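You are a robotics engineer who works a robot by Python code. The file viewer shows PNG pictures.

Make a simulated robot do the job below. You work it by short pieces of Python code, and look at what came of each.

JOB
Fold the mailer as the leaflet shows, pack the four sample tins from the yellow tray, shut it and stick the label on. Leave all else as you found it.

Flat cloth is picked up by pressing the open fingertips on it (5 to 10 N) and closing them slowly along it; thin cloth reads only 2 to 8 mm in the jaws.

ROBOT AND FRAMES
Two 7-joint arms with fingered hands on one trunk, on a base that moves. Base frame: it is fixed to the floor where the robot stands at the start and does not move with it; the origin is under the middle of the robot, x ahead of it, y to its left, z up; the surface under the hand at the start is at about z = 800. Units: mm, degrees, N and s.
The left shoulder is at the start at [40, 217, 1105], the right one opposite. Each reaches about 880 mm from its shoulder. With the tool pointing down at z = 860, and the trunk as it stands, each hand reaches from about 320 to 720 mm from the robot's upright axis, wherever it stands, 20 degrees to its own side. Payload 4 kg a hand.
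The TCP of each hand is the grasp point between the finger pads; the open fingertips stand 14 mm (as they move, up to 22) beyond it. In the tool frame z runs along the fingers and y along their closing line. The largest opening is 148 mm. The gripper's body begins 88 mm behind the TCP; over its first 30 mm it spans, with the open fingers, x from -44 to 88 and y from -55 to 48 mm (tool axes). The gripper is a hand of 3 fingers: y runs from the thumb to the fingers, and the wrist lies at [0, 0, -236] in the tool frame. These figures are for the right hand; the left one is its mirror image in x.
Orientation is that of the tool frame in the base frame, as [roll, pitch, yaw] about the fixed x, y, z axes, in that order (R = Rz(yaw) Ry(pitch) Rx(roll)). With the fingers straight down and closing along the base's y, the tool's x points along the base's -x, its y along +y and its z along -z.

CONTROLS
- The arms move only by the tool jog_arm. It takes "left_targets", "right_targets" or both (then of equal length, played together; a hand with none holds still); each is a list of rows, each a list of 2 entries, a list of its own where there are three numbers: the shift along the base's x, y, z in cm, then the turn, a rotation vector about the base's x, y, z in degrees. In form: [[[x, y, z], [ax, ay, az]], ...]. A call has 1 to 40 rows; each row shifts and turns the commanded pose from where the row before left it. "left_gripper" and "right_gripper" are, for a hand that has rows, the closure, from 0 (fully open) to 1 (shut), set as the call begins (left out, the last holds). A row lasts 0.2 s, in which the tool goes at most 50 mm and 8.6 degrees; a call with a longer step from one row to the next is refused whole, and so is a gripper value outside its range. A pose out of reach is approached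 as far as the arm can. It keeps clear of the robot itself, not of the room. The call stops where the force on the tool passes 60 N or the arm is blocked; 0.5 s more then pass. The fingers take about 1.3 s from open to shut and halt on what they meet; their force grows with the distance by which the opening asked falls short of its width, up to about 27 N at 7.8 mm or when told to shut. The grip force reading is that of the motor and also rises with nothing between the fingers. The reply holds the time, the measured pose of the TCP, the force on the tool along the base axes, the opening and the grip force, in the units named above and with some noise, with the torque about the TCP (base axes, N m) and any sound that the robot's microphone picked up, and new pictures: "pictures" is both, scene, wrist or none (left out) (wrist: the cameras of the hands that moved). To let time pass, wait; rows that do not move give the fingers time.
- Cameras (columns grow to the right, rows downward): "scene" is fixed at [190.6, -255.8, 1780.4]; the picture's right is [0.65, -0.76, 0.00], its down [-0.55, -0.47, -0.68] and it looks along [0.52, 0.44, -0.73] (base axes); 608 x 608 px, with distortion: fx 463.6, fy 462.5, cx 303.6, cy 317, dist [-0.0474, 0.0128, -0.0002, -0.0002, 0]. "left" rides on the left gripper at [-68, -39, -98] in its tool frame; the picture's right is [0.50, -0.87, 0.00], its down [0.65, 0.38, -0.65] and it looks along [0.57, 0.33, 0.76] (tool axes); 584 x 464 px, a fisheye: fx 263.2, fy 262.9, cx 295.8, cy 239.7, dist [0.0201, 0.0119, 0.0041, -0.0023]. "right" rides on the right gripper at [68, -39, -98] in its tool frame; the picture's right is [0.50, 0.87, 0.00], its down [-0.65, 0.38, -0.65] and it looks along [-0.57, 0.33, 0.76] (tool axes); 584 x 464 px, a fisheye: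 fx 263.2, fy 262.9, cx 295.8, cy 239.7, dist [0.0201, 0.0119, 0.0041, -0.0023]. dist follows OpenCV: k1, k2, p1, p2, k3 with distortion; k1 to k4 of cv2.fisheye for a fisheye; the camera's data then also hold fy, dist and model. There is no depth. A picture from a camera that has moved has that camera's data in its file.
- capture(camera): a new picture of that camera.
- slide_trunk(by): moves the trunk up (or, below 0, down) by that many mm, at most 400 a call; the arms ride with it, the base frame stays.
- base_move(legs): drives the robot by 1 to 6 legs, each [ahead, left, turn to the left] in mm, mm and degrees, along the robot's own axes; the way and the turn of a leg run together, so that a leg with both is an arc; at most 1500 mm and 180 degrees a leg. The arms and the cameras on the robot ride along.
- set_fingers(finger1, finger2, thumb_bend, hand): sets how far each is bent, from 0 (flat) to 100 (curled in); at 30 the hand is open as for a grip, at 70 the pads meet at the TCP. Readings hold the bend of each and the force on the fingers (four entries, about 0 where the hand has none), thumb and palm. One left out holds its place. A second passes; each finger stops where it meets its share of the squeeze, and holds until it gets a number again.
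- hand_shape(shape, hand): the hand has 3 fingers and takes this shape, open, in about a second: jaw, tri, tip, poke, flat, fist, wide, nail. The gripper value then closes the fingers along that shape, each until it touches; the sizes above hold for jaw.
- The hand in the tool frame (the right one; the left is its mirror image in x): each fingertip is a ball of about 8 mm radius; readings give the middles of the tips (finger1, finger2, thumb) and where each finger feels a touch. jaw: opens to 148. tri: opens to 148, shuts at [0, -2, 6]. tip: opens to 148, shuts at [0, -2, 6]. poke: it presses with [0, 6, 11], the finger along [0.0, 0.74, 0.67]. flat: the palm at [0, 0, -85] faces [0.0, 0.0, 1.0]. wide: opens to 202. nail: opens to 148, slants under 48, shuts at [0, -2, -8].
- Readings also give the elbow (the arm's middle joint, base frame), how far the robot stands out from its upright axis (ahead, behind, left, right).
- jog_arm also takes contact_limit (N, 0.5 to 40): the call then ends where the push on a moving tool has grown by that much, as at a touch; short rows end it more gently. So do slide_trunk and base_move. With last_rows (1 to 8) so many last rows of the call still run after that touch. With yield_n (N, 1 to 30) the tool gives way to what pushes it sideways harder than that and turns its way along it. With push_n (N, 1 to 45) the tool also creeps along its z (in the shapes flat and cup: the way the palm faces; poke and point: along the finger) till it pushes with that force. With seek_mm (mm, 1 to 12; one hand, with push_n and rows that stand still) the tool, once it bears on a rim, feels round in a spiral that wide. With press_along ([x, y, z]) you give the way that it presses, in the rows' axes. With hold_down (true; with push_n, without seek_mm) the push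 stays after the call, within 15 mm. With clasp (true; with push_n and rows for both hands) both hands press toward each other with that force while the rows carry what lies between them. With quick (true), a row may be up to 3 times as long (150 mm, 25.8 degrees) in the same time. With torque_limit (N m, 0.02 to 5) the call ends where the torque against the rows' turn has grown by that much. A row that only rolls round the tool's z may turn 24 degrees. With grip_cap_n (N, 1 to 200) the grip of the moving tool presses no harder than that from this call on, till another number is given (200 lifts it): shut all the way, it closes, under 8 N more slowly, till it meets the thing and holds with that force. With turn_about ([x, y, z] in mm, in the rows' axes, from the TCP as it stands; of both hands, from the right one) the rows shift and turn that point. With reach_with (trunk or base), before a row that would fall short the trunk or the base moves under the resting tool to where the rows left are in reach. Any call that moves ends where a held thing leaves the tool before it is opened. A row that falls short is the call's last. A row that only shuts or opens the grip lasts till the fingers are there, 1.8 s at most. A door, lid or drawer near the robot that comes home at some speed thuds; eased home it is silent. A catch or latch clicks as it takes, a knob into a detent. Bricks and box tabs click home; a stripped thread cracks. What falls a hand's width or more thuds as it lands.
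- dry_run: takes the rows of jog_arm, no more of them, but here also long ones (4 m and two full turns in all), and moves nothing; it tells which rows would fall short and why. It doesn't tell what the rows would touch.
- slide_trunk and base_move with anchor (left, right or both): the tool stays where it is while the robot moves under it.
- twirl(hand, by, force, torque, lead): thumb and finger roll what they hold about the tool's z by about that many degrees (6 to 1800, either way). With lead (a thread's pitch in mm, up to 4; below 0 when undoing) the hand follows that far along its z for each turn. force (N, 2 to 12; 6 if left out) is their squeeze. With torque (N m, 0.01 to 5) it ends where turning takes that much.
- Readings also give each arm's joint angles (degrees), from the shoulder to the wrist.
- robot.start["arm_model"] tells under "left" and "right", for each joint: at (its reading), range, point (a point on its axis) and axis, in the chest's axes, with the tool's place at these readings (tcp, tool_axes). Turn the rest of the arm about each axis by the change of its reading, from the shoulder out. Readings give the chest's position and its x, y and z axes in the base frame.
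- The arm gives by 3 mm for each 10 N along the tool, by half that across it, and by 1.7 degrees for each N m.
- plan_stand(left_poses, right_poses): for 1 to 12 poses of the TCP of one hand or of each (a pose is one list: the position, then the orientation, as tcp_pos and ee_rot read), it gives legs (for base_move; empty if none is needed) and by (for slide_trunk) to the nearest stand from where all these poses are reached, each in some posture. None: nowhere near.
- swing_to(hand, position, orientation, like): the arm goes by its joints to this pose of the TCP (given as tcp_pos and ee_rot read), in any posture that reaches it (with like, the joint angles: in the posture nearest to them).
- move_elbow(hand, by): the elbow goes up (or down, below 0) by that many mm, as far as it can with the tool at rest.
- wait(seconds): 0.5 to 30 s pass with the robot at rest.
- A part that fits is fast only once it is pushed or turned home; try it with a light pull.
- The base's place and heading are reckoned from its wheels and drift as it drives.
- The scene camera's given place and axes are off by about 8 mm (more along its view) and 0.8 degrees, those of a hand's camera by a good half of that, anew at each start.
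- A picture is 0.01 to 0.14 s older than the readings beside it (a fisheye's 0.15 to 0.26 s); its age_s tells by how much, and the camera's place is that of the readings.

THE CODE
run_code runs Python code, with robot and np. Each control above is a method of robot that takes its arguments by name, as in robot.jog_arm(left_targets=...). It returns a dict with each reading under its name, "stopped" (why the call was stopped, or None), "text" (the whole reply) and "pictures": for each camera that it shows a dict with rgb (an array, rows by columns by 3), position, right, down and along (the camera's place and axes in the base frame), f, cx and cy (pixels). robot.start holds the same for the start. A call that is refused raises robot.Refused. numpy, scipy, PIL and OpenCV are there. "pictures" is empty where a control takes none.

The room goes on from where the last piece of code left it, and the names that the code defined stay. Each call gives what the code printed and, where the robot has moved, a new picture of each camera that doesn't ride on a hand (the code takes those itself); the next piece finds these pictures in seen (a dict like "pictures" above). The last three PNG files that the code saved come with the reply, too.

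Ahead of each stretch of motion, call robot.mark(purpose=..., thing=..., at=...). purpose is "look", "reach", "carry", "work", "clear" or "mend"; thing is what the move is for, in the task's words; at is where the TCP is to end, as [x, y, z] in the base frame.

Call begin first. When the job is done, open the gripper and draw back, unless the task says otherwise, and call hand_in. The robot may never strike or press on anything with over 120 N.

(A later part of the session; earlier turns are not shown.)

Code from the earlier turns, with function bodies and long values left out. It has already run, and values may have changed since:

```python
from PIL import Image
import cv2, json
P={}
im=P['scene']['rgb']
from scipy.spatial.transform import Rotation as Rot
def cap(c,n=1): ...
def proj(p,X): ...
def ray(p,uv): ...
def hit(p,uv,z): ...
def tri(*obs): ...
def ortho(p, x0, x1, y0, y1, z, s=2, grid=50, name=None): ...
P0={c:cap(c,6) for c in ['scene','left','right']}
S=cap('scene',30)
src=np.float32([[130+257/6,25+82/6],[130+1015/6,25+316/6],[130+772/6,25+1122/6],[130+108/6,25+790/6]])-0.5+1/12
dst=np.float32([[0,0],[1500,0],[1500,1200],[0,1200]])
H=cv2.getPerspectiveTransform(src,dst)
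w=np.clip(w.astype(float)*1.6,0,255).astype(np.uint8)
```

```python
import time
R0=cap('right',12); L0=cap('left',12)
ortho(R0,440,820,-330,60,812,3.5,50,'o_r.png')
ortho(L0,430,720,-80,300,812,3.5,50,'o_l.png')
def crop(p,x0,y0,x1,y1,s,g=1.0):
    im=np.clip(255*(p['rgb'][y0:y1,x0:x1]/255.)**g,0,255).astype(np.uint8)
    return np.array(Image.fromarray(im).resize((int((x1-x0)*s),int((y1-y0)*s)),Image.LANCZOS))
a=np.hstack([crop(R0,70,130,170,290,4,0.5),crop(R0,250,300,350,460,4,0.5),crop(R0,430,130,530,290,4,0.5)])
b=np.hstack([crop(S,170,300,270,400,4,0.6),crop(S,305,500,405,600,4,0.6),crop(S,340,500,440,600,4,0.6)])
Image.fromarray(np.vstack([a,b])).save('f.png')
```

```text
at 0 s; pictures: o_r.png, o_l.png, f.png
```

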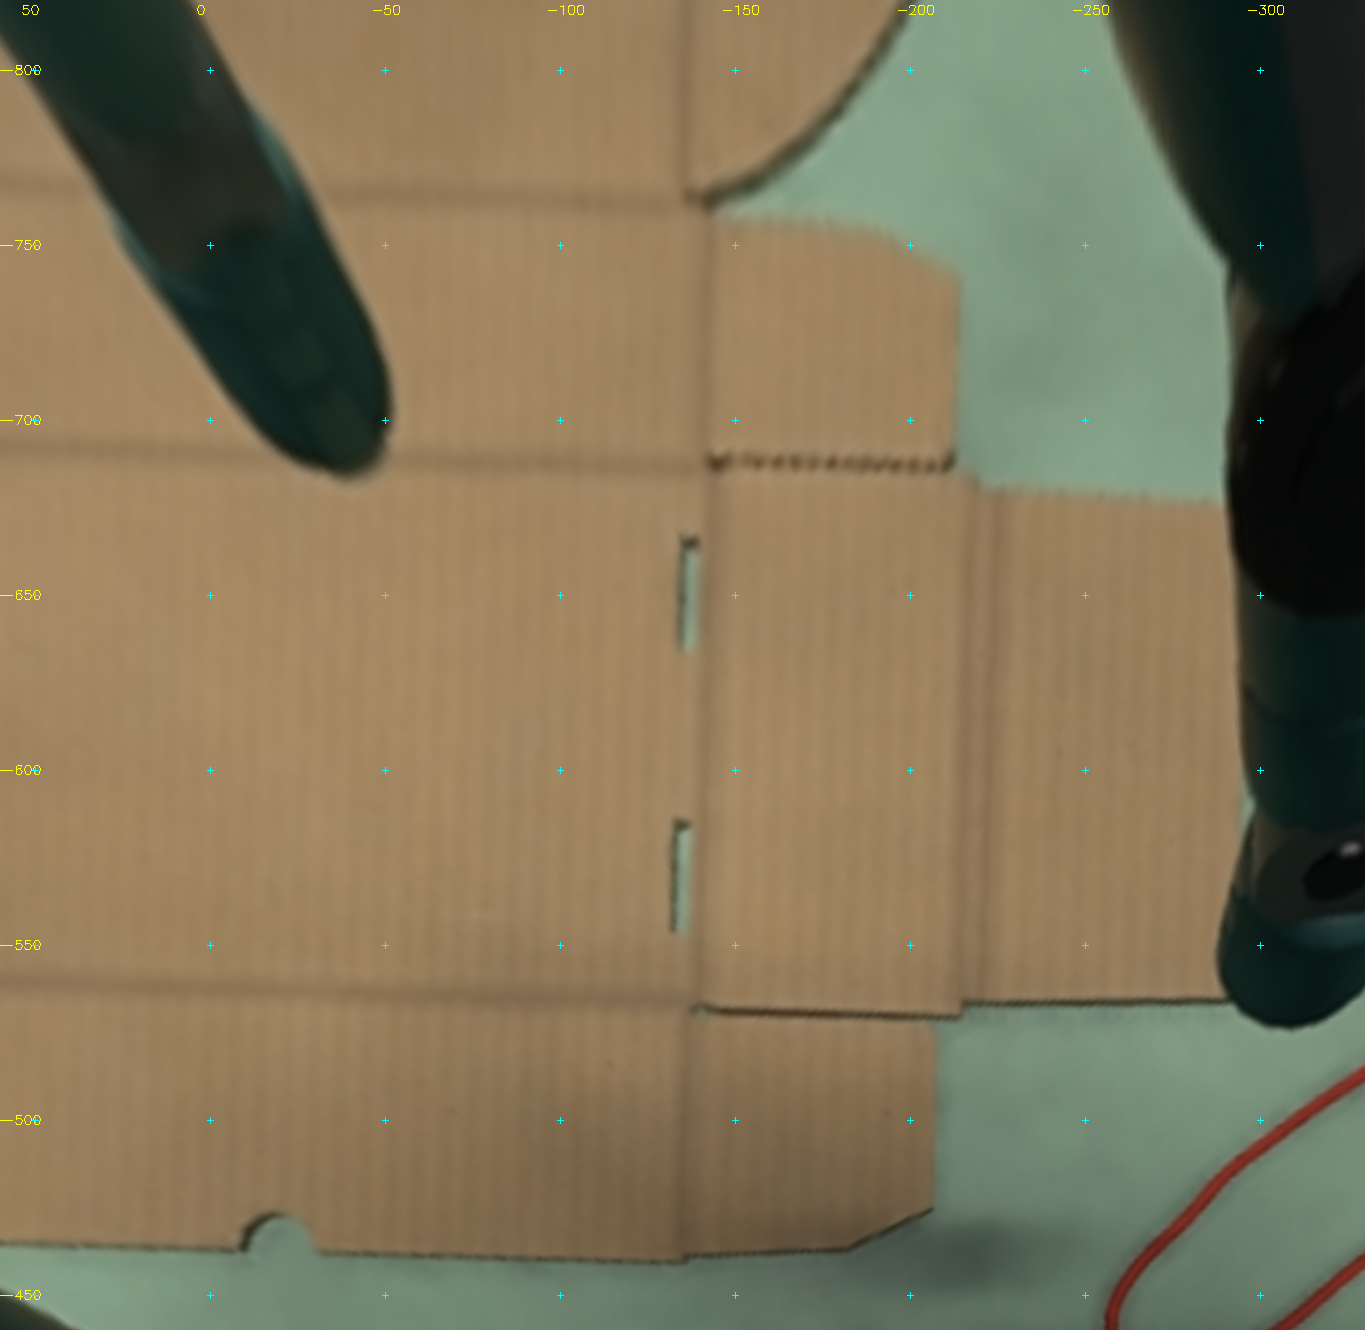

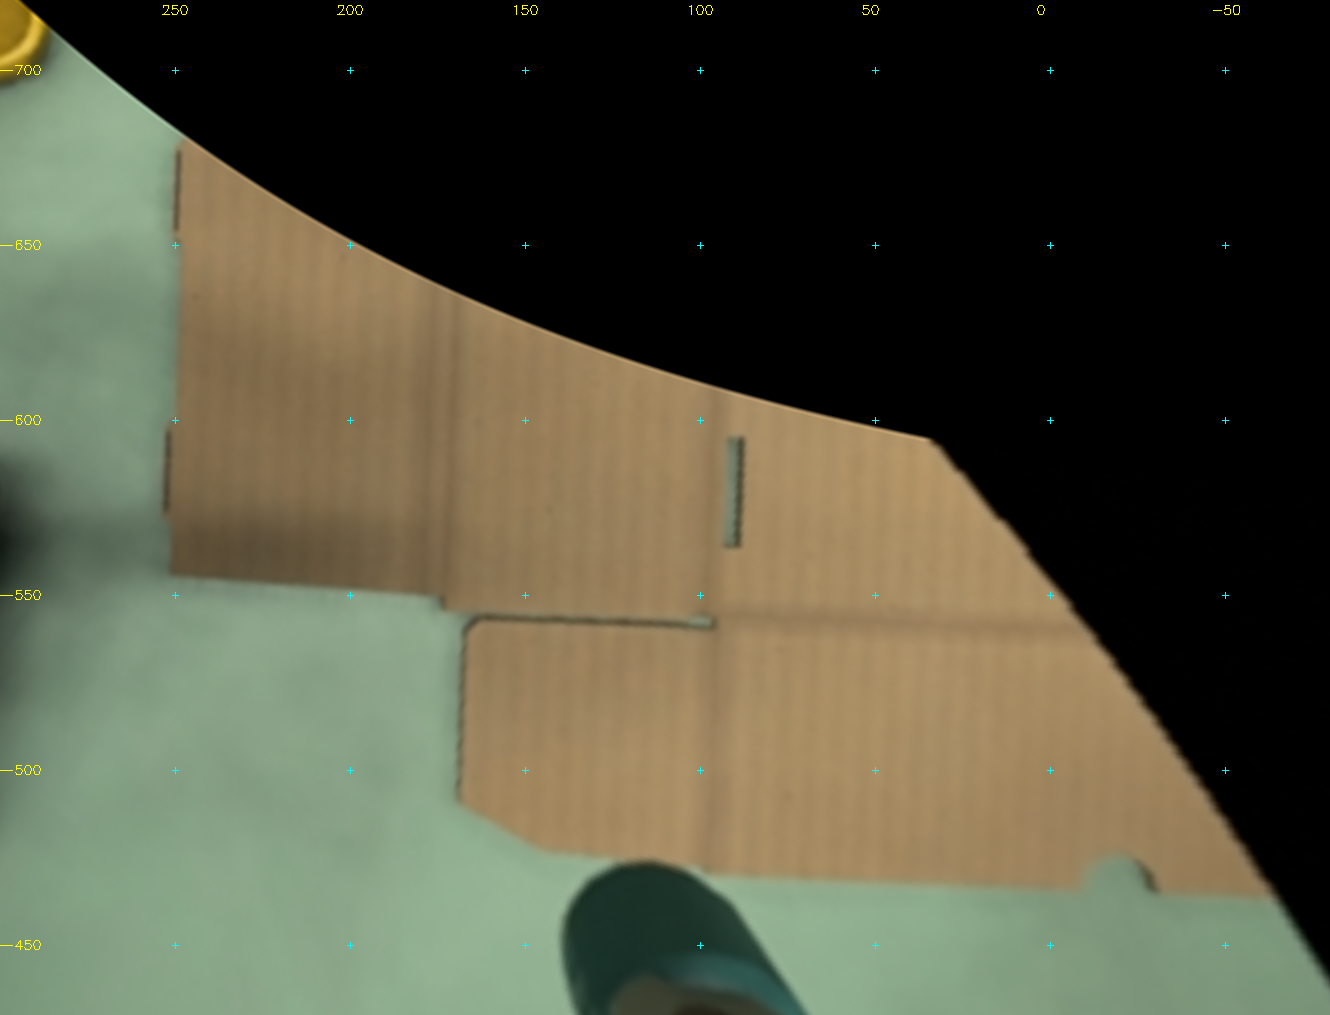

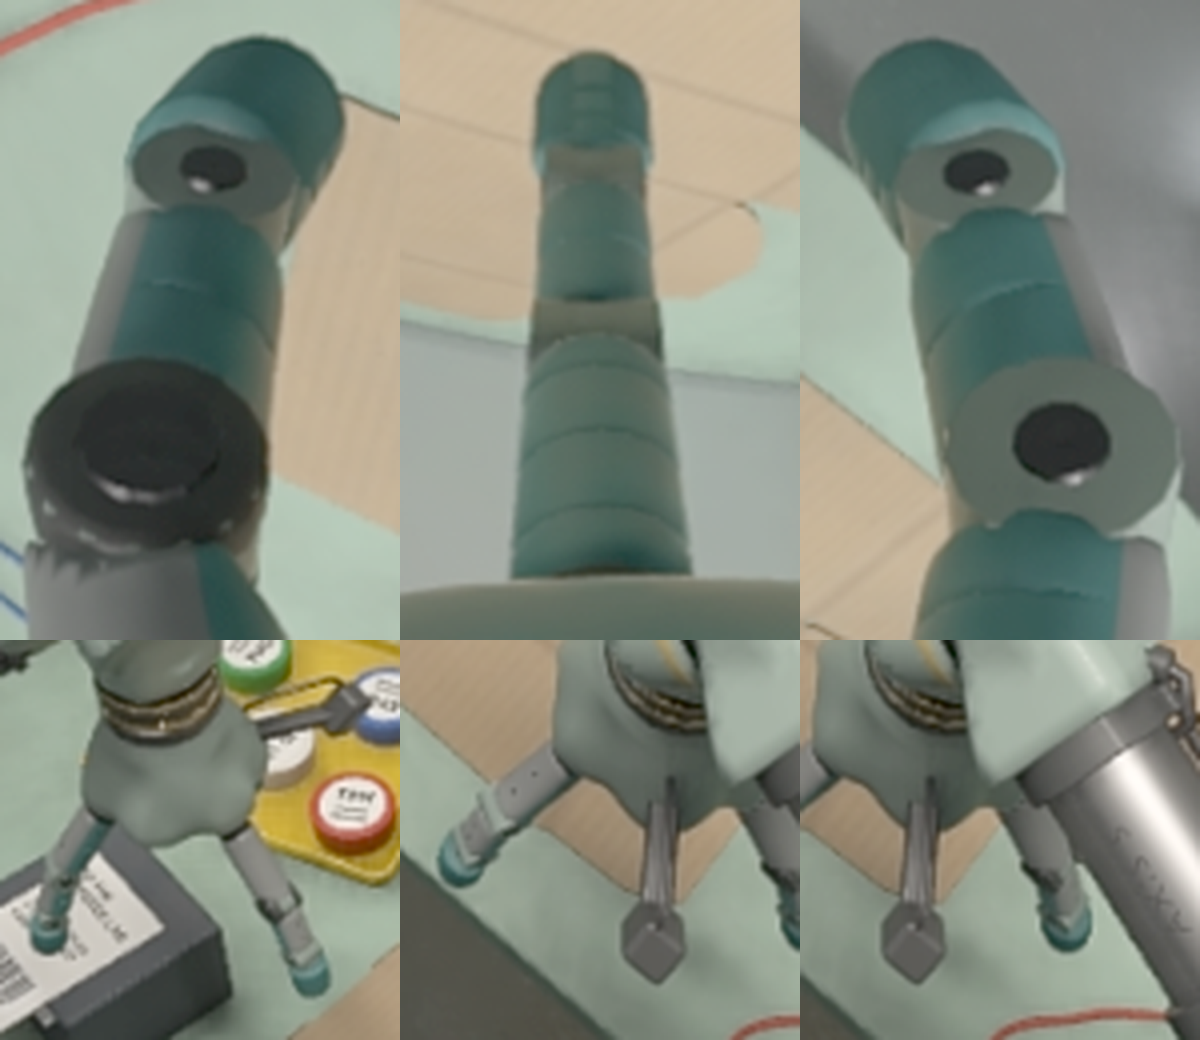

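```python
def Rrpy(e): return Rot.from_euler('xyz',e,degrees=True).as_matrix()
def rv(ax,deg): 
    ax=np.array(ax,float); return Rot.from_rotvec(ax/np.linalg.norm(ax)*np.radians(deg)).as_matrix()
np.set_printoptions(precision=1,suppress=True,linewidth=160)
st=robot.start
Rr=Rrpy(st['right_ee_rot']); pr=np.array(st['right_tcp_pos'])
o=Rr.T@(R0['position']-pr); print(o)
e=np.array([np.cos(np.pi/6),np.sin(np.pi/6),0]); n=np.array([e[1],-e[0],0])
for nm,uv,off in [('dist',(473.75,173),7.5),('mid',(495.5,240),9),('tip',(457.5,156),0)]:
    d=Rr.T@ray(R0,uv); t=(off-o@n)/(d@n); X=o+t*d; print(nm,X@e,X[2])
# tip reprojection
for tp in st['right_fingertips']: print(proj(R0,pr+Rr@np.array(tp)))
AM=st['arm_model']
def fk(h,q,chest=None,cR=None):
    m=AM[h]; R=np.eye(3); t=np.zeros(3); pts=[]; axs=[]
    for i in range(7):
        p=R@np.array(m['point'][i])+t; a=R@np.array(m['axis'][i]); pts.append(p); axs.append(a)
        Q=rv(a,q[i]-m['at'][i]); R=Q@R; t=Q@(t-p)+p
    tcp=R@np.array(m['tcp'])+t; T=R@np.array(m['tool_axes']).T
    pts=np.array(pts); axs=np.array(axs)
    if chest is not None:
        cR=np.eye(3) if cR is None else cR
        return cR@tcp+chest, cR@T, pts@cR.T+chest, axs@cR.T
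    return tcp,T,pts,axs
for h in ['left','right']:
    print(fk(h,st[h+'_joint angles'],np.array(st['chest position']),np.array(st['chest axes']).T)[:3])
    print(fk(h,[0,0,0,0,0,0,0])[:3])
print(robot.plan_stand(right_poses=[[800,-190,815,180,0,180]]))
help(robot.jog_arm)
print([a for a in dir(robot) if not a.startswith('_')])
```

```text
[ 69.  -37.1 -98.3]
dist 78.56402425501774 -25.003153634862088
mid 67.71922797183818 -55.94623437637492
tip 84.2399470163521 -0.31515473031420527
[446.2 152.5]
[293.6 313.8]
[138.2 153. ]
(array([541.6, 272. , 971. ]), array([[-1.,  0.,  0.],
       [ 0.,  1., -0.],
       [-0., -0., -1.]]), array([[  38.4,  146.8, 1105.3],
       [  38.4,  217. , 1105.3],
       [ 116.5,  290.6, 1127.4],
       [ 319.1,  440.2, 1180.7],
       [ 403.5,  401.2, 1193. ],
       [ 540.7,  272.1, 1206.7],
       [ 540.9,  272.1, 1151.7]]))
(array([  38.9,  216.4, -877.6]), array([[-0.,  1.,  0.],
       [ 1.,  0.,  0.],
       [ 0.,  0., -1.]]), array([[  34.7,  146.1,    1. ],
       [  34.7,  216.3,    1. ],
       [  35.2,  216.3, -108.5],
       [  66.5,  216.4, -364. ],
       [  36.9,  216.4, -453. ],
       [  37.8,  216.3, -641.9],
       [  38. ,  216.4, -696.9]]))
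(array([ 457.9, -176.1,  939.5]), array([[-1., -0.,  0.],
       [-0.,  1.,  0.],
       [-0.,  0., -1.]]), array([[  38.4, -146. , 1105.4],
       [  38.4, -216.1, 1105.3],
       [ 123.1, -285.5, 1109.2],
       [ 339.2, -424.6, 1124.1],
       [ 395.9, -352. , 1142.4],
       [ 456.5, -176.1, 1175.2],
       [ 456.8, -176.1, 1120.2]]))
(array([  38.9, -216.7, -877.8]), array([[-0.,  1.,  0.],
       [ 1.,  0.,  0.],
       [ 0.,  0., -1.]]), array([[  34.7, -146.7,    1. ],
       [  34.6, -216.8,    1. ],
       [  35.2, -216.8, -108.6],
       [  66.4, -216.8, -364.1],
       [  36.8, -216.7, -453.2],
       [  37.7, -216.7, -642.1],
       [  38. , -216.7, -697.1]]))
{'stopped': None, 'text': 'legs: [[150.0, 0.0, 0.0], [0.0, 0.0, 30.0]]\nby: -100.0', 'legs': [[150.0, 0.0, 0.0], [0.0, 0.0, 30.0]], 'by': -100.0, 'pictures': {}}
Help on function call in module __main__:

call(**given)

['Refused', 'start']
at 0 s; pictures: scene
```

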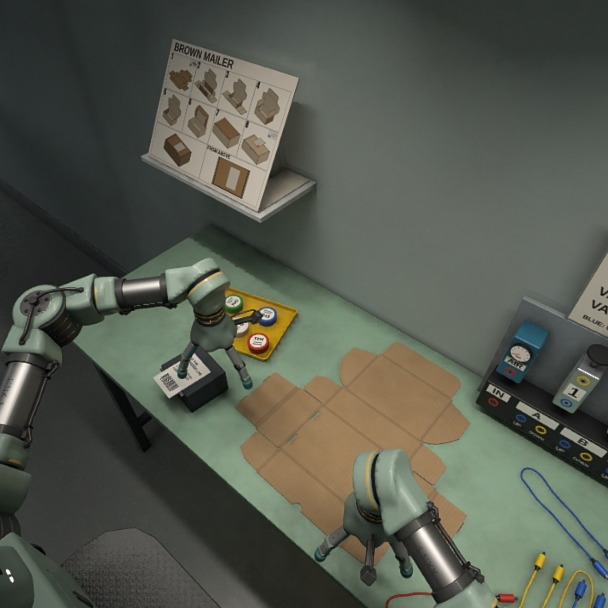

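```python
from scipy.spatial.transform import Slerp
LAST=dict(robot.start); LOG=[]
def upd(r,tag=''):
    for k,v in r.items():
        if k not in('pictures','text'): LAST[k]=v
    LOG.append((tag,{k:v for k,v in r.items() if k!='pictures'})); return r
def pose(h): return np.array(LAST[h+'_tcp_pos'],float),Rrpy(LAST[h+'_ee_rot'])
def tips(h):
    p,R=pose(h); return p+np.array(LAST[h+'_fingertips'])@R.T
def show(r=None,hs=('left','right')):
    if r is not None: print('stopped:',r.get('stopped'),'| clock',r.get('clock'))
    for h in hs:
        print(h,'p',LAST[h+'_tcp_pos'],'rot',LAST[h+'_ee_rot'],'F',LAST[h+'_force'],'T',LAST[h+'_wrist_torque'],'w',LAST[h+'_grip_width'],'gf',LAST[h+'_finger_force'],'ff',LAST[h+'_finger forces'])
        print('   tips',tips(h).round(1).tolist(),'q',LAST[h+'_joint angles'],'bend',LAST[h+'_bend'])
    if r is not None:
        for l in r['text'].split('\n'):
            k=l.split(':')[0]
            if k in robot.start or k=='stopped': continue
            print('   >',l)
Z=np.array([0,0,1.]); X_=np.array([1.,0,0]); Y_=np.array([0,1.,0])
DOWN=Rrpy([180,0,180])
def azv(a): return np.array([np.cos(np.radians(a)),np.sin(np.radians(a)),0])
def orient(yaw=0,tilt=0,taz=0):
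    # hand down, turned by yaw about z (0 = start), wrist then leaned by tilt toward azimuth taz
    R=rv(Z,yaw)@DOWN
    if tilt: R=rv(np.cross(Z,azv(taz)),tilt)@R
    return R
def rvec(Ra,Rb): return np.degrees(Rot.from_matrix(Rb@Ra.T).as_rotvec())
def resample(paths,step=40,astep=7,ease=True,n=None):
    # paths: dict hand -> list of (p,R) incl. start, same length; returns dict hand -> list of (p,R)
    m=len(next(iter(paths.values()))); c=np.zeros(m-1)
    for h,P in paths.items():
        for i in range(m-1):
            c[i]=max(c[i],np.linalg.norm(P[i+1][0]-P[i][0])/step,np.linalg.norm(rvec(P[i][1],P[i+1][1]))/astep,1e-6)
    s=np.r_[0,np.cumsum(c)]; T=s[-1]
    if n is None: n=max(1,int(np.ceil(T+(1.0 if ease and T>1.5 else 0)-1e-6)))
    w=np.ones(n)
    if ease and n>2: w[0]=w[-1]=0.5
    u=np.minimum(np.cumsum(w)/w.sum()*T,T); out={}
    for h,P in paths.items():
        sl=Slerp(s,Rot.from_matrix([q[1] for q in P])); pp=np.array([q[0] for q in P])
        out[h]=[(np.array([np.interp(t,s,pp[:,k]) for k in range(3)]),sl(t).as_matrix()) for t in u]
    return out
def torows(start,P):
    rows=[];a=start
    for b in P:
        rows.append([((b[0]-a[0])/10).round(4).tolist(),rvec(a[1],b[1]).round(4).tolist()]); a=b
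    return rows
def dry(h,P,step=45,astep=8):
    s=pose(h); Q=resample({h:[s]+P},step,astep,False)[h]
    if len(Q)>40: Q=P
    r=robot.dry_run(**{h+'_targets':torows(s,Q)}); return r['text']
def go(left=None,right=None,step=40,astep=7,lg=None,rg=None,still=0,ease=True,start=None,n=None,**kw):
    paths={}; S={}
    for h,P in(('left',left),('right',right)):
        if P is not None:
            S[h]=(start or {}).get(h) or pose(h); paths[h]=[S[h]]+list(P)
    Q=resample(paths,step,astep,ease,n); a={}
    for h in Q: a[h+'_targets']=torows(S[h],Q[h])+[[[0,0,0],[0,0,0]]]*still
    if lg is not None:a['left_gripper']=lg
    if rg is not None:a['right_gripper']=rg
    return upd(robot.jog_arm(**a,**kw),'go')
for dx in [0,130]:
    D=np.array([dx,0,0.])
    print('--- dx',dx)
    print('L hold',dry('left',[(np.array([650,50,900.])-D,orient(0,25,100)),(np.array([650,50,826.])-D,orient(0,25,100))]))
    print('R front',dry('right',[(np.array([465,-70,860.])-D,orient(30,25,180)),(np.array([465,-70,820.])-D,orient(30,25,180)),(np.array([590,-70,870.])-D,orient(30,25,180))]))
    print('R wing',dry('right',[(np.array([790,-170,900.])-D,orient(0,30,-110)),(np.array([790,-130,900.])-D,orient(0,70,-100)),(np.array([640,-120,910.])-D,orient(0,85,-90))]))
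```

```text
--- dx 0
L hold every row is in reach
left fingertips at the last pose, as now bent (base frame): [[721.0, 86.0, 810.0], [580.0, 84.0, 800.0], [648.0, -27.0, 856.0]]
R front every row is in reach
right fingertips at the last pose, as now bent (base frame): [[516.0, -69.0, 831.0], [628.0, 2.0, 883.0], [628.0, -140.0, 883.0]]
R wing right hand would fall short: row 6, 7, 8, 11, 12 (row 6: the arm is stretched; short by 8.0 mm and 1.0 degrees; another posture of the arm reaches the last pose; with reach_with the robot looks for a place from which the rows are in reach)
right fingertips at the last pose, as now bent (base frame): [[567.0, -110.0, 951.0], [709.0, -110.0, 951.0], [638.0, -121.0, 829.0]]
--- dx 130
L hold every row is in reach
left fingertips at the last pose, as now bent (base frame): [[591.0, 86.0, 810.0], [450.0, 84.0, 800.0], [519.0, -27.0, 856.0]]
R front right hand would fall short: row 5 (row 5: joint 4 at its end (1 is at the shoulder); short by 35.0 mm and 7.0 degrees; another posture of the arm reaches the last pose; with reach_with the robot looks for a place from which the rows are in reach)
right fingertips at the last pose, as now bent (base frame): [[386.0, -69.0, 831.0], [497.0, 2.0, 883.0], [498.0, -140.0, 883.0]]
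R wing every row is in reach
right fingertips at the last pose, as now bent (base frame): [[437.0, -109.0, 951.0], [579.0, -110.0, 951.0], [508.0, -120.0, 829.0]]
at 0 s; pictures: scene
```

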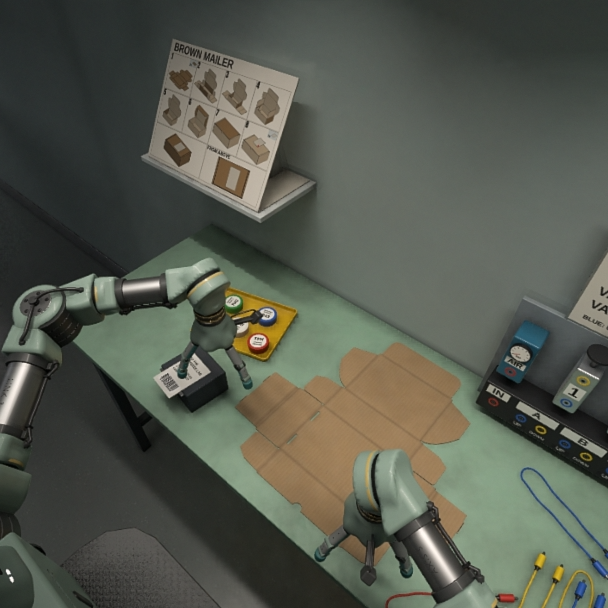

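```python
robot.mark(purpose='reach',thing='mailer: hold its floor, front wall edge',at=[455,-60,860])
r=upd(robot.hand_shape(shape='nail',hand='right')); show(r,['right'])
RL=orient(30,22,110); RR=orient(30,20,180)
r=go(left=[(np.array([650,40,842.]),RL)],right=[(np.array([455,-60,855.]),RR)],lg=0.86,rg=0.8,still=1,pictures='none')
show(r); print(LAST['right_fingertips'],LAST['left_fingertips'])
R1=cap('right',8); L1=cap('left',8); S1=cap('scene',4); ST1=dict(LAST)
def sv(p,name,s=2,g=0.7,box=None):
    x0,y0,x1,y1=box or (0,0,p['rgb'].shape[1],p['rgb'].shape[0])
    Image.fromarray(crop(p,x0,y0,x1,y1,s,g)).save(name)
sv(R1,'r.png'); sv(L1,'l.png')
```

```text
stopped: None | clock 0.9
right p [464.2, -177.2, 935.7] rot [180.0, -0.1, -180.0] F [0.3, -0.1, 0.3] T [0.01, -0.02, 0.01] w 147.9 gf 0.2 ff [0.1, 0.0, 0.1, 0.1, 0.0, 0.1]
   tips [[393.5, -136.4, 929.9], [535.0, -135.5, 929.4], [463.9, -258.6, 929.6]] q [92.5, 39.3, -80.3, 109.6, -127.8, 124.3, 117.5] bend [30.0, 30.0, 30.0]
stopped: None | clock 4.2
left p [649.8, 39.9, 843.3] rot [-158.4, -3.6, -151.0] F [0.2, 0.2, -0.6] T [0.02, 0.0, 0.01] w 20.9 gf 0.1 ff [0.0, 0.0, 0.0, 0.1, 0.1, 0.1]
   tips [[659.2, 52.4, 833.5], [634.0, 37.0, 835.3], [659.1, 23.5, 844.2]] q [81.5, 17.1, -79.6, 62.5, -116.8, 87.1, -42.4] bend [65.0, 65.0, 64.0]
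right p [452.4, -59.0, 855.8] rot [-170.0, 17.3, -148.6] F [-0.1, 0.1, -0.6] T [0.0, -0.02, 0.0] w 30.1 gf 0.1 ff [0.0, 0.0, 0.0, 0.1, 0.2, 0.0]
   tips [[428.4, -59.8, 855.5], [460.2, -39.2, 867.8], [460.0, -78.4, 866.8]] q [86.8, 24.2, -91.3, 123.8, -151.0, 113.3, 122.2] bend [67.0, 67.0, 55.0]
   > left joints allow a turn about the tool's z of: [130.0, -230.0]
   > right joints allow a turn about the tool's z of: [60.0, -340.0]
[[20.1, 10.6, -7.9], [-19.8, 11.5, -8.5], [0.2, -22.2, -7.9]] [[-14.9, 9.2, 5.9], [14.7, 8.1, 6.4], [-0.1, -17.9, 6.1]]
at 4 s; pictures: scene, r.png, l.png
```

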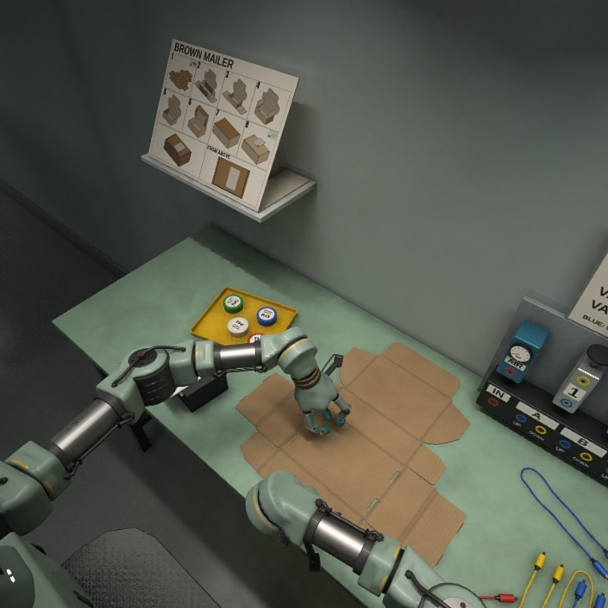

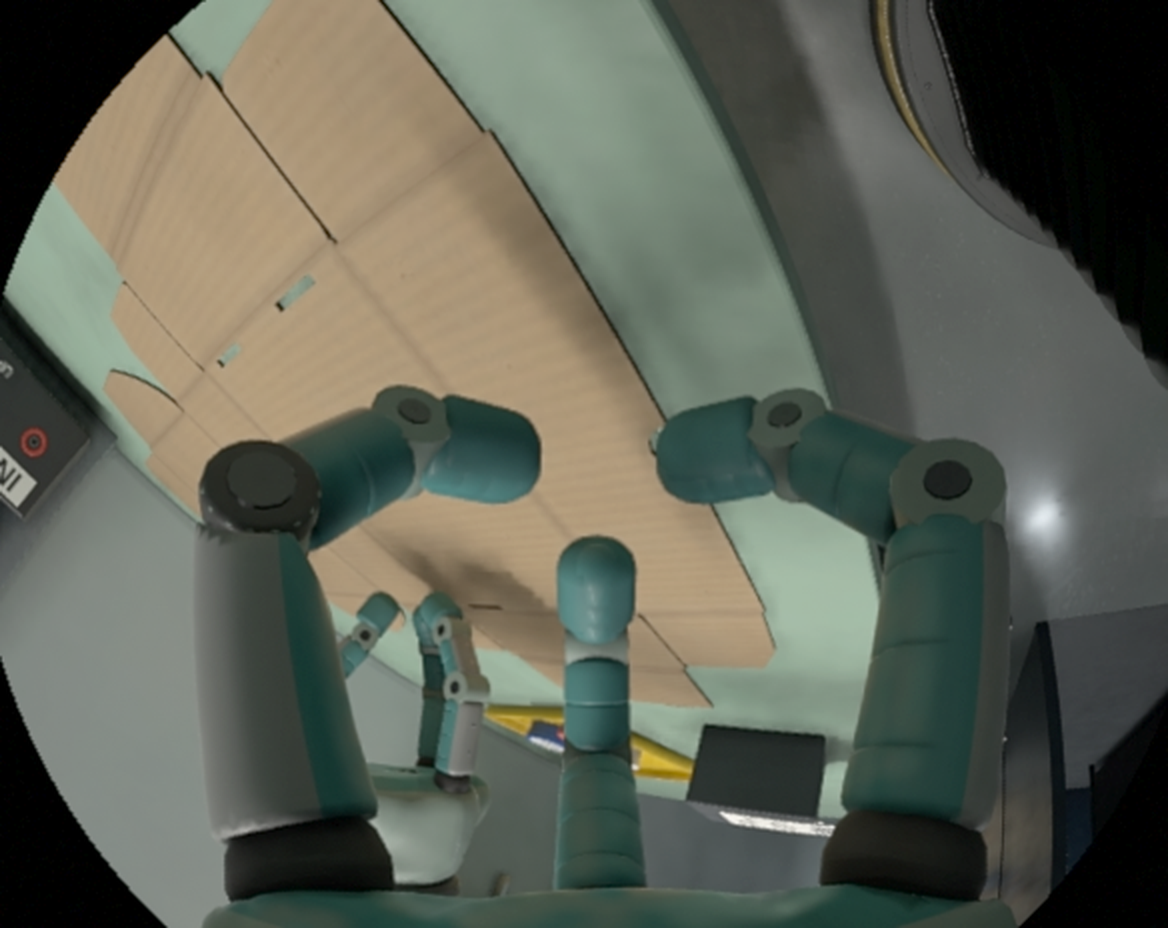

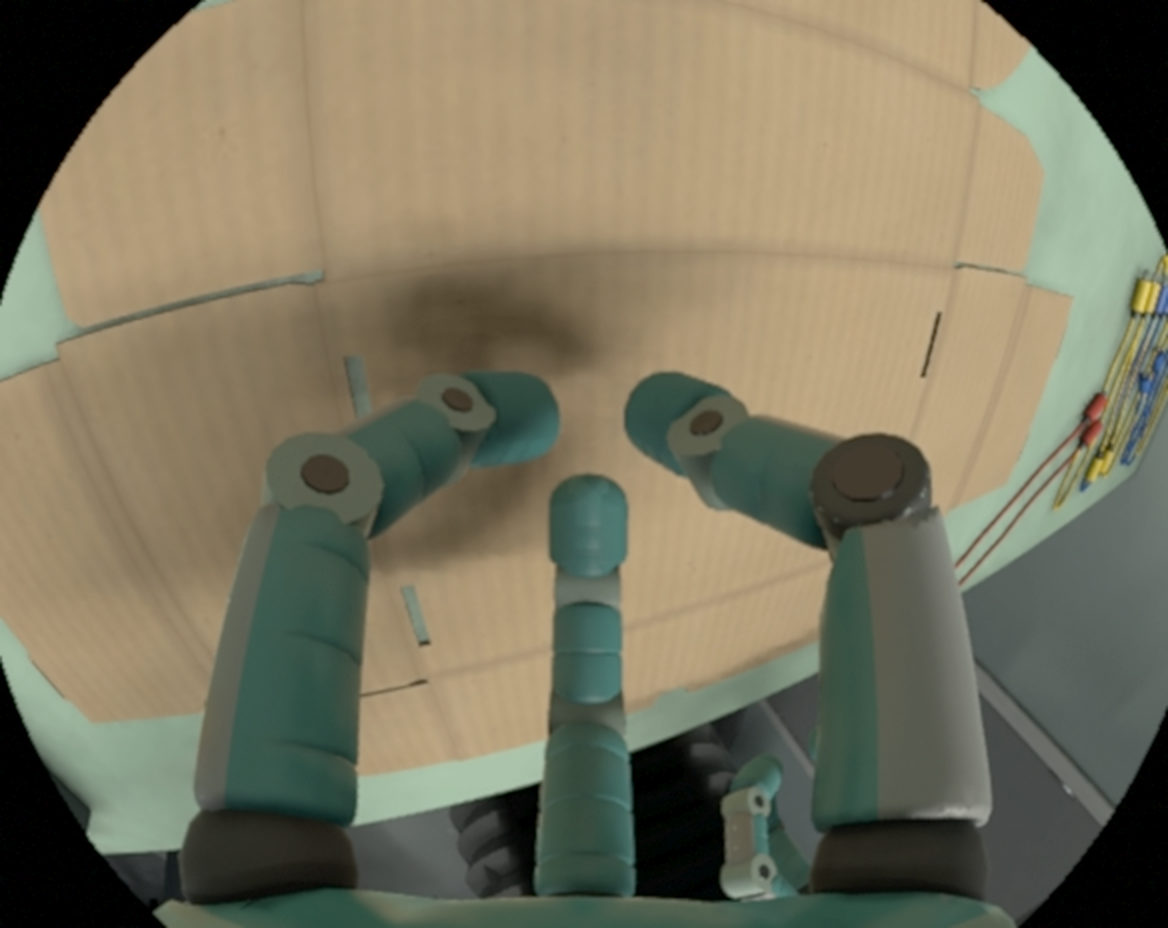

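```python
robot.mark(purpose='work',thing='hold the mailer floor down',at=[650,40,828])
ZR=[[0,0,0],[0,0,0]]
r=upd(robot.jog_arm(left_targets=[[[0,0,-0.8],[0,0,0]]]+[ZR]*7,push_n=12,press_along=[0,0,-1],hold_down=True))
show(r); print(LAST['left_fingertips'])
L2=cap('left',8); ST2=dict(LAST); sv(L2,'l.png')
```

```text
stopped: None | clock 6.4
left p [651.1, 41.5, 821.5] rot [-158.3, -3.4, -150.8] F [0.0, 1.7, 13.5] T [0.1, 0.06, 0.0] w 20.6 gf 0.1 ff [8.9, 4.8, 0.0, 0.0, 0.1, 0.0]
   tips [[660.3, 52.9, 813.1], [633.8, 38.5, 814.1], [661.3, 24.6, 823.3]] q [79.2, 16.7, -79.8, 61.1, -117.1, 84.5, -42.8] bend [66.0, 65.0, 64.0]
right p [451.7, -59.3, 855.9] rot [-169.9, 17.3, -148.6] F [-0.1, -1.0, -0.3] T [-0.01, 0.03, 0.01] w 30.1 gf 0.1 ff [0.1, 0.0, 0.0, 0.0, 0.0, 0.0]
   tips [[427.7, -60.1, 855.6], [459.5, -39.5, 867.9], [459.2, -78.7, 867.0]] q [86.7, 24.2, -91.2, 123.6, -150.9, 113.2, 122.1] bend [67.0, 67.0, 55.0]
   > left_mean force: [-0.31, 1.88, 7.51]
   > left_still pressing with: 12
   > left_touch: [[-10.1, 10.9, 14.1], [11.8, 12.1, 15.0], -]
   > right_mean force: [0.12, 0.04, 0.07]
   > left joints allow a turn about the tool's z of: [130.0, -230.0]
[[-14.1, 7.9, 5.0], [16.1, 8.5, 5.6], [-0.6, -19.0, 5.6]]
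at 6 s; pictures: scene, l.png
```

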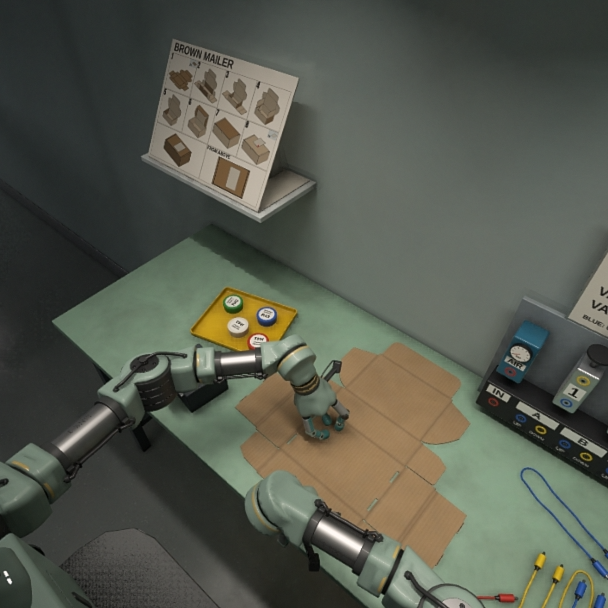

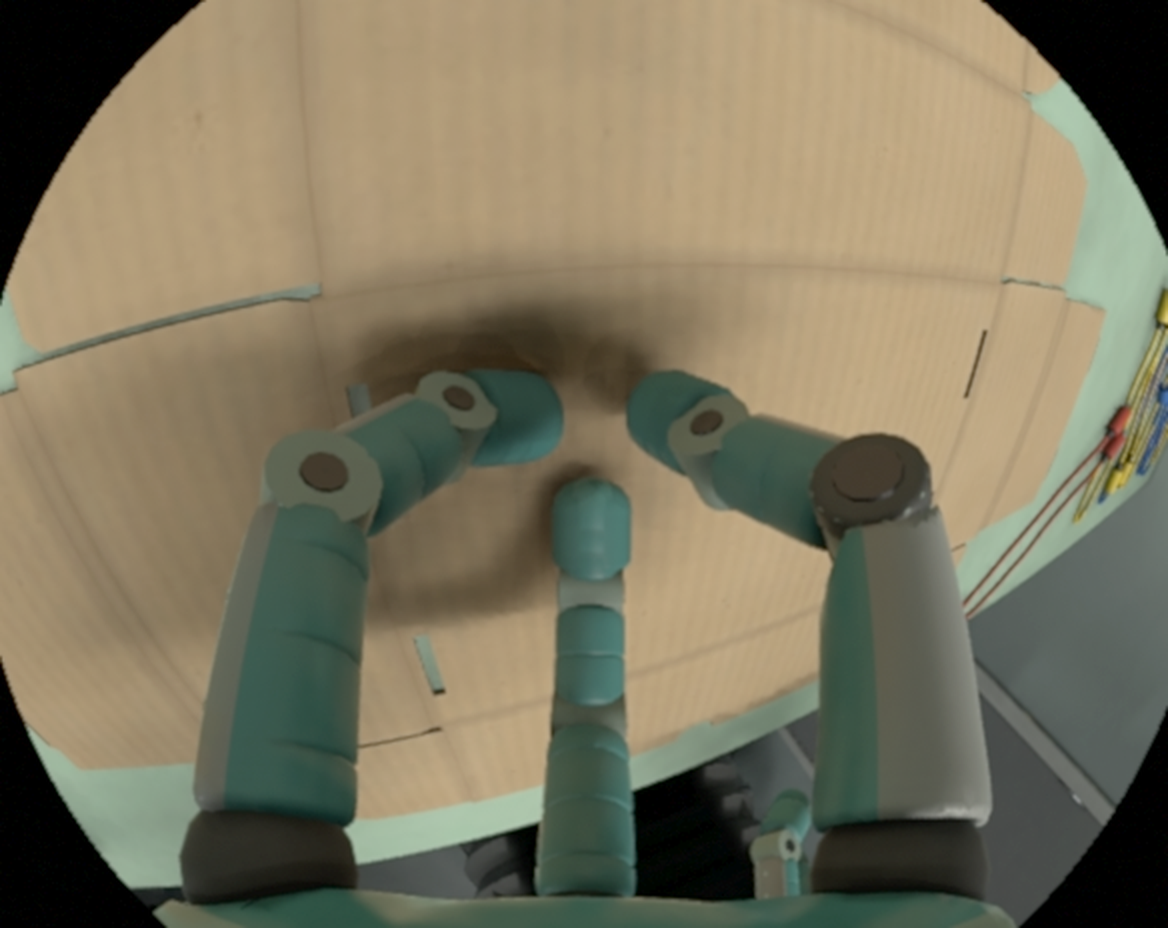

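```python
from scipy.optimize import least_squares
def cap_raw(c,n=4):
    ps=[robot.capture(camera=c)['pictures'][c] for i in range(n)]
    p=dict(ps[-1]); p['rgb']=np.mean([q['rgb'] for q in ps],0).round().astype(np.uint8)
    for k in('position','right','down','along'): p[k]=np.mean([q[k] for q in ps],0)
    p['cam']=c; return p
CAL={'scene':np.zeros(6),'left':np.zeros(6),'right':np.zeros(6)}
def corr(p,c,x=None):
    x=CAL[c] if x is None else x
    M=np.array([p['right'],p['down'],p['along']]).T; q=dict(p)
    q['position']=np.array(p['position'])+M@x[:3]; M2=M@Rot.from_rotvec(np.radians(x[3:])).as_matrix()
    q['right'],q['down'],q['along']=M2.T; q['raw']=p; return q
def cap(c,n=4): return corr(cap_raw(c,n),c)
h2=lambda a:(np.array(a,float)+0.5)/2-0.5
OB=[]
def addo(p,c,d,conv=h2):
    for k,v in d.items(): OB.append((p,c,k,conv(v)))
addo(R1,'right',{'slitFR':(334,238),'ftopFR':(492,132),'slotFR':(296,293),'slotBR':(229,355),'slitBR':(203,371),'owFR':(209,73),'notchBR':(181,409),'iwFL':(711,706),'ftopFL':(765,610),'slotFL':(485,607),'slitFL':(638,615),'ch1FL':(775,648),'ch2FL':(768,665)})
addo(L1,'left',{'slitBL':(323,275),'slotFL':(416,615),'slitFL':(426,682),'slitBR':(957,265),'slotBR':(931,345),'notchBR':(972,92),'owBL':(58,343),'iwBR':(1073,297),'iwFL':(93,720),'owBR':(1028,283)})
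addo(L2,'left',{'slitBL':(319,290),'slotFL':(429,664),'slitFL':(440,730),'slitBR':(1003,281),'slotBR':(976,364),'notchBR':(1024,95),'owBL':(15,369),'iwBR':(1104,309),'iwFL':(80,768)})
addo(R0,'right',{'slotFR':(562,478),'slotBR':(501,559),'slitFR':(590,428),'slitBR':(473,586),'owFR':(455,363),'ftopFR':(675,320),'slotFL':(822,598),'slotBL':(751,649),'slitFL':(864,573),'slitBL':(727,670),'notchBR':(446,634),'notchBL':(668,702),'iwBL':(838,692),'ch1FR':(582,276),'ch2FR':(519,273)})
addo(L0,'left',{'slotFL':(901,57),'slitFL':(913,134),'iwFL':(622,231),'owFL':(773,180),'ch2FL':(819,272),'ch1FL':(866,279)})
addo(S,'scene',{'slotFL':(743,720),'slotBL':(745,598),'slitFL':(735,775),'slitBL':(735,543),'iwFL':(499,759),'iwBL':(503,547),'iwBR':(1331,569),'notchBL':(755,431),'notchBR':(1090,437),'ftopFL':(735,885),'ch2FL':(627,857),'ch1FL':(667,879)},lambda a:proj(S,[1050-a[1]/1.5,600-a[0]/1.5,812]))
F0={'slit':[77,117],'ftop':[151,116],'slot':[41,112],'ow':[76,194],'notch':[151,112],'iw':[68,273],'ch1':[146,165],'ch2':[134,189]}
names=list(F0)
def fpt(k,F,bp):
    u,v=F[k[:-2]]; u*=(-1 if k[-2]=='F' else 1); v*=(1 if k[-1]=='L' else -1)
    return np.array([bp[0],bp[1],bp[3]])+rv(Z,bp[2])@np.array([u,v,0])
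def res(x):
    C={'scene':x[:6],'left':x[6:12],'right':x[12:18]}; bp=x[18:22]; F={k:x[22+2*i:24+2*i] for i,k in enumerate(names)}
    r=[(proj(corr(p,c,C[c]),fpt(k,F,bp))-uv)/(0.4 if c=='scene' else 0.8) for p,c,k,uv in OB]
    r+= [x[:3]/8,x[3:6]/0.8,x[6:9]/4,x[9:12]/0.5,x[12:15]/4,x[15:18]/0.5,[(bp[3]-804.5)/1.0]]
    return np.concatenate(r)
x0=np.r_[np.zeros(18),614.5,-23.7,-1.8,805,np.ravel([F0[k] for k in names])]
sol=least_squares(res,x0,loss='soft_l1'); x=sol.x
np.set_printoptions(precision=2)
print(x[:6],x[6:12],x[12:18],x[18:22]); print({k:x[22+2*i:24+2*i] for i,k in enumerate(names)})
rr=res(x); 
print([(c[0],k,rr[2*i:2*i+2].round(1).tolist()) for i,(p,c,k,uv) in enumerate(OB) if np.abs(rr[2*i:2*i+2]).max()>1.5], np.sqrt(np.mean(rr**2)))
CAL={'scene':x[:6].copy(),'left':x[6:12].copy(),'right':x[12:18].copy()}; BP=x[18:22].copy()
def ortho_b(p,u0,u1,v0,v1,w=0,s=2,name=None,grid=50):
    q=dict(p); Rb=rv(Z,BP[2]); q['position']=Rb.T@(p['position']-np.array([BP[0],BP[1],BP[3]]))
    for k in('right','down','along'): q[k]=Rb.T@p[k]
    return ortho(q,u0,u1,v0,v1,w,s,grid,name)
ortho_b(corr(S,'scene'),-200,420,-320,320,0,2.2,'o_s.png')
ortho_b(corr(R1,'right'),-200,120,-300,100,0,3.5,'o_r.png')
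```

```text
[-0.48 -1.12  5.39 -0.53  0.82  0.33] [ 1.49  0.82  6.8   0.08 -0.11 -0.24] [-2.31 -2.66 -1.08  0.81  0.07  0.32] [611.8  -24.18  -1.94 804.46]
{'slit': array([ 77.89, 119.88]), 'ftop': array([151.26, 117.65]), 'slot': array([ 40.31, 114.33]), 'ow': array([ 77.15, 196.76]), 'notch': array([153.29, 112.31]), 'iw': array([ 70.16, 275.17]), 'ch1': array([146.29, 164.89]), 'ch2': array([133.39, 190.17])}
[('r', 'slitBR', [-0.2, -1.6]), ('r', 'slotFL', [59.9, 1.1]), ('r', 'ch2FL', [-2.5, 0.5]), ('l', 'slitBL', [-3.5, -0.1]), ('l', 'slitFL', [-2.4, -1.4]), ('l', 'iwFL', [-1.6, -0.4]), ('l', 'owBR', [-0.9, -3.1]), ('l', 'slotFL', [3.6, 1.2]), ('l', 'notchBR', [1.6, 0.8]), ('l', 'owBL', [1.6, 0.7]), ('l', 'iwBR', [2.0, 1.6]), ('r', 'iwBL', [-2.3, 1.7]), ('l', 'slitFL', [-1.7, -0.8]), ('l', 'ch2FL', [0.5, 1.6]), ('s', 'slitBL', [2.4, 0.8]), ('s', 'notchBL', [-0.7, -2.0]), ('s', 'ch1FL', [-0.4, -2.3])] 5.003141328198731
at 6 s; pictures: o_s.png, o_r.png
```

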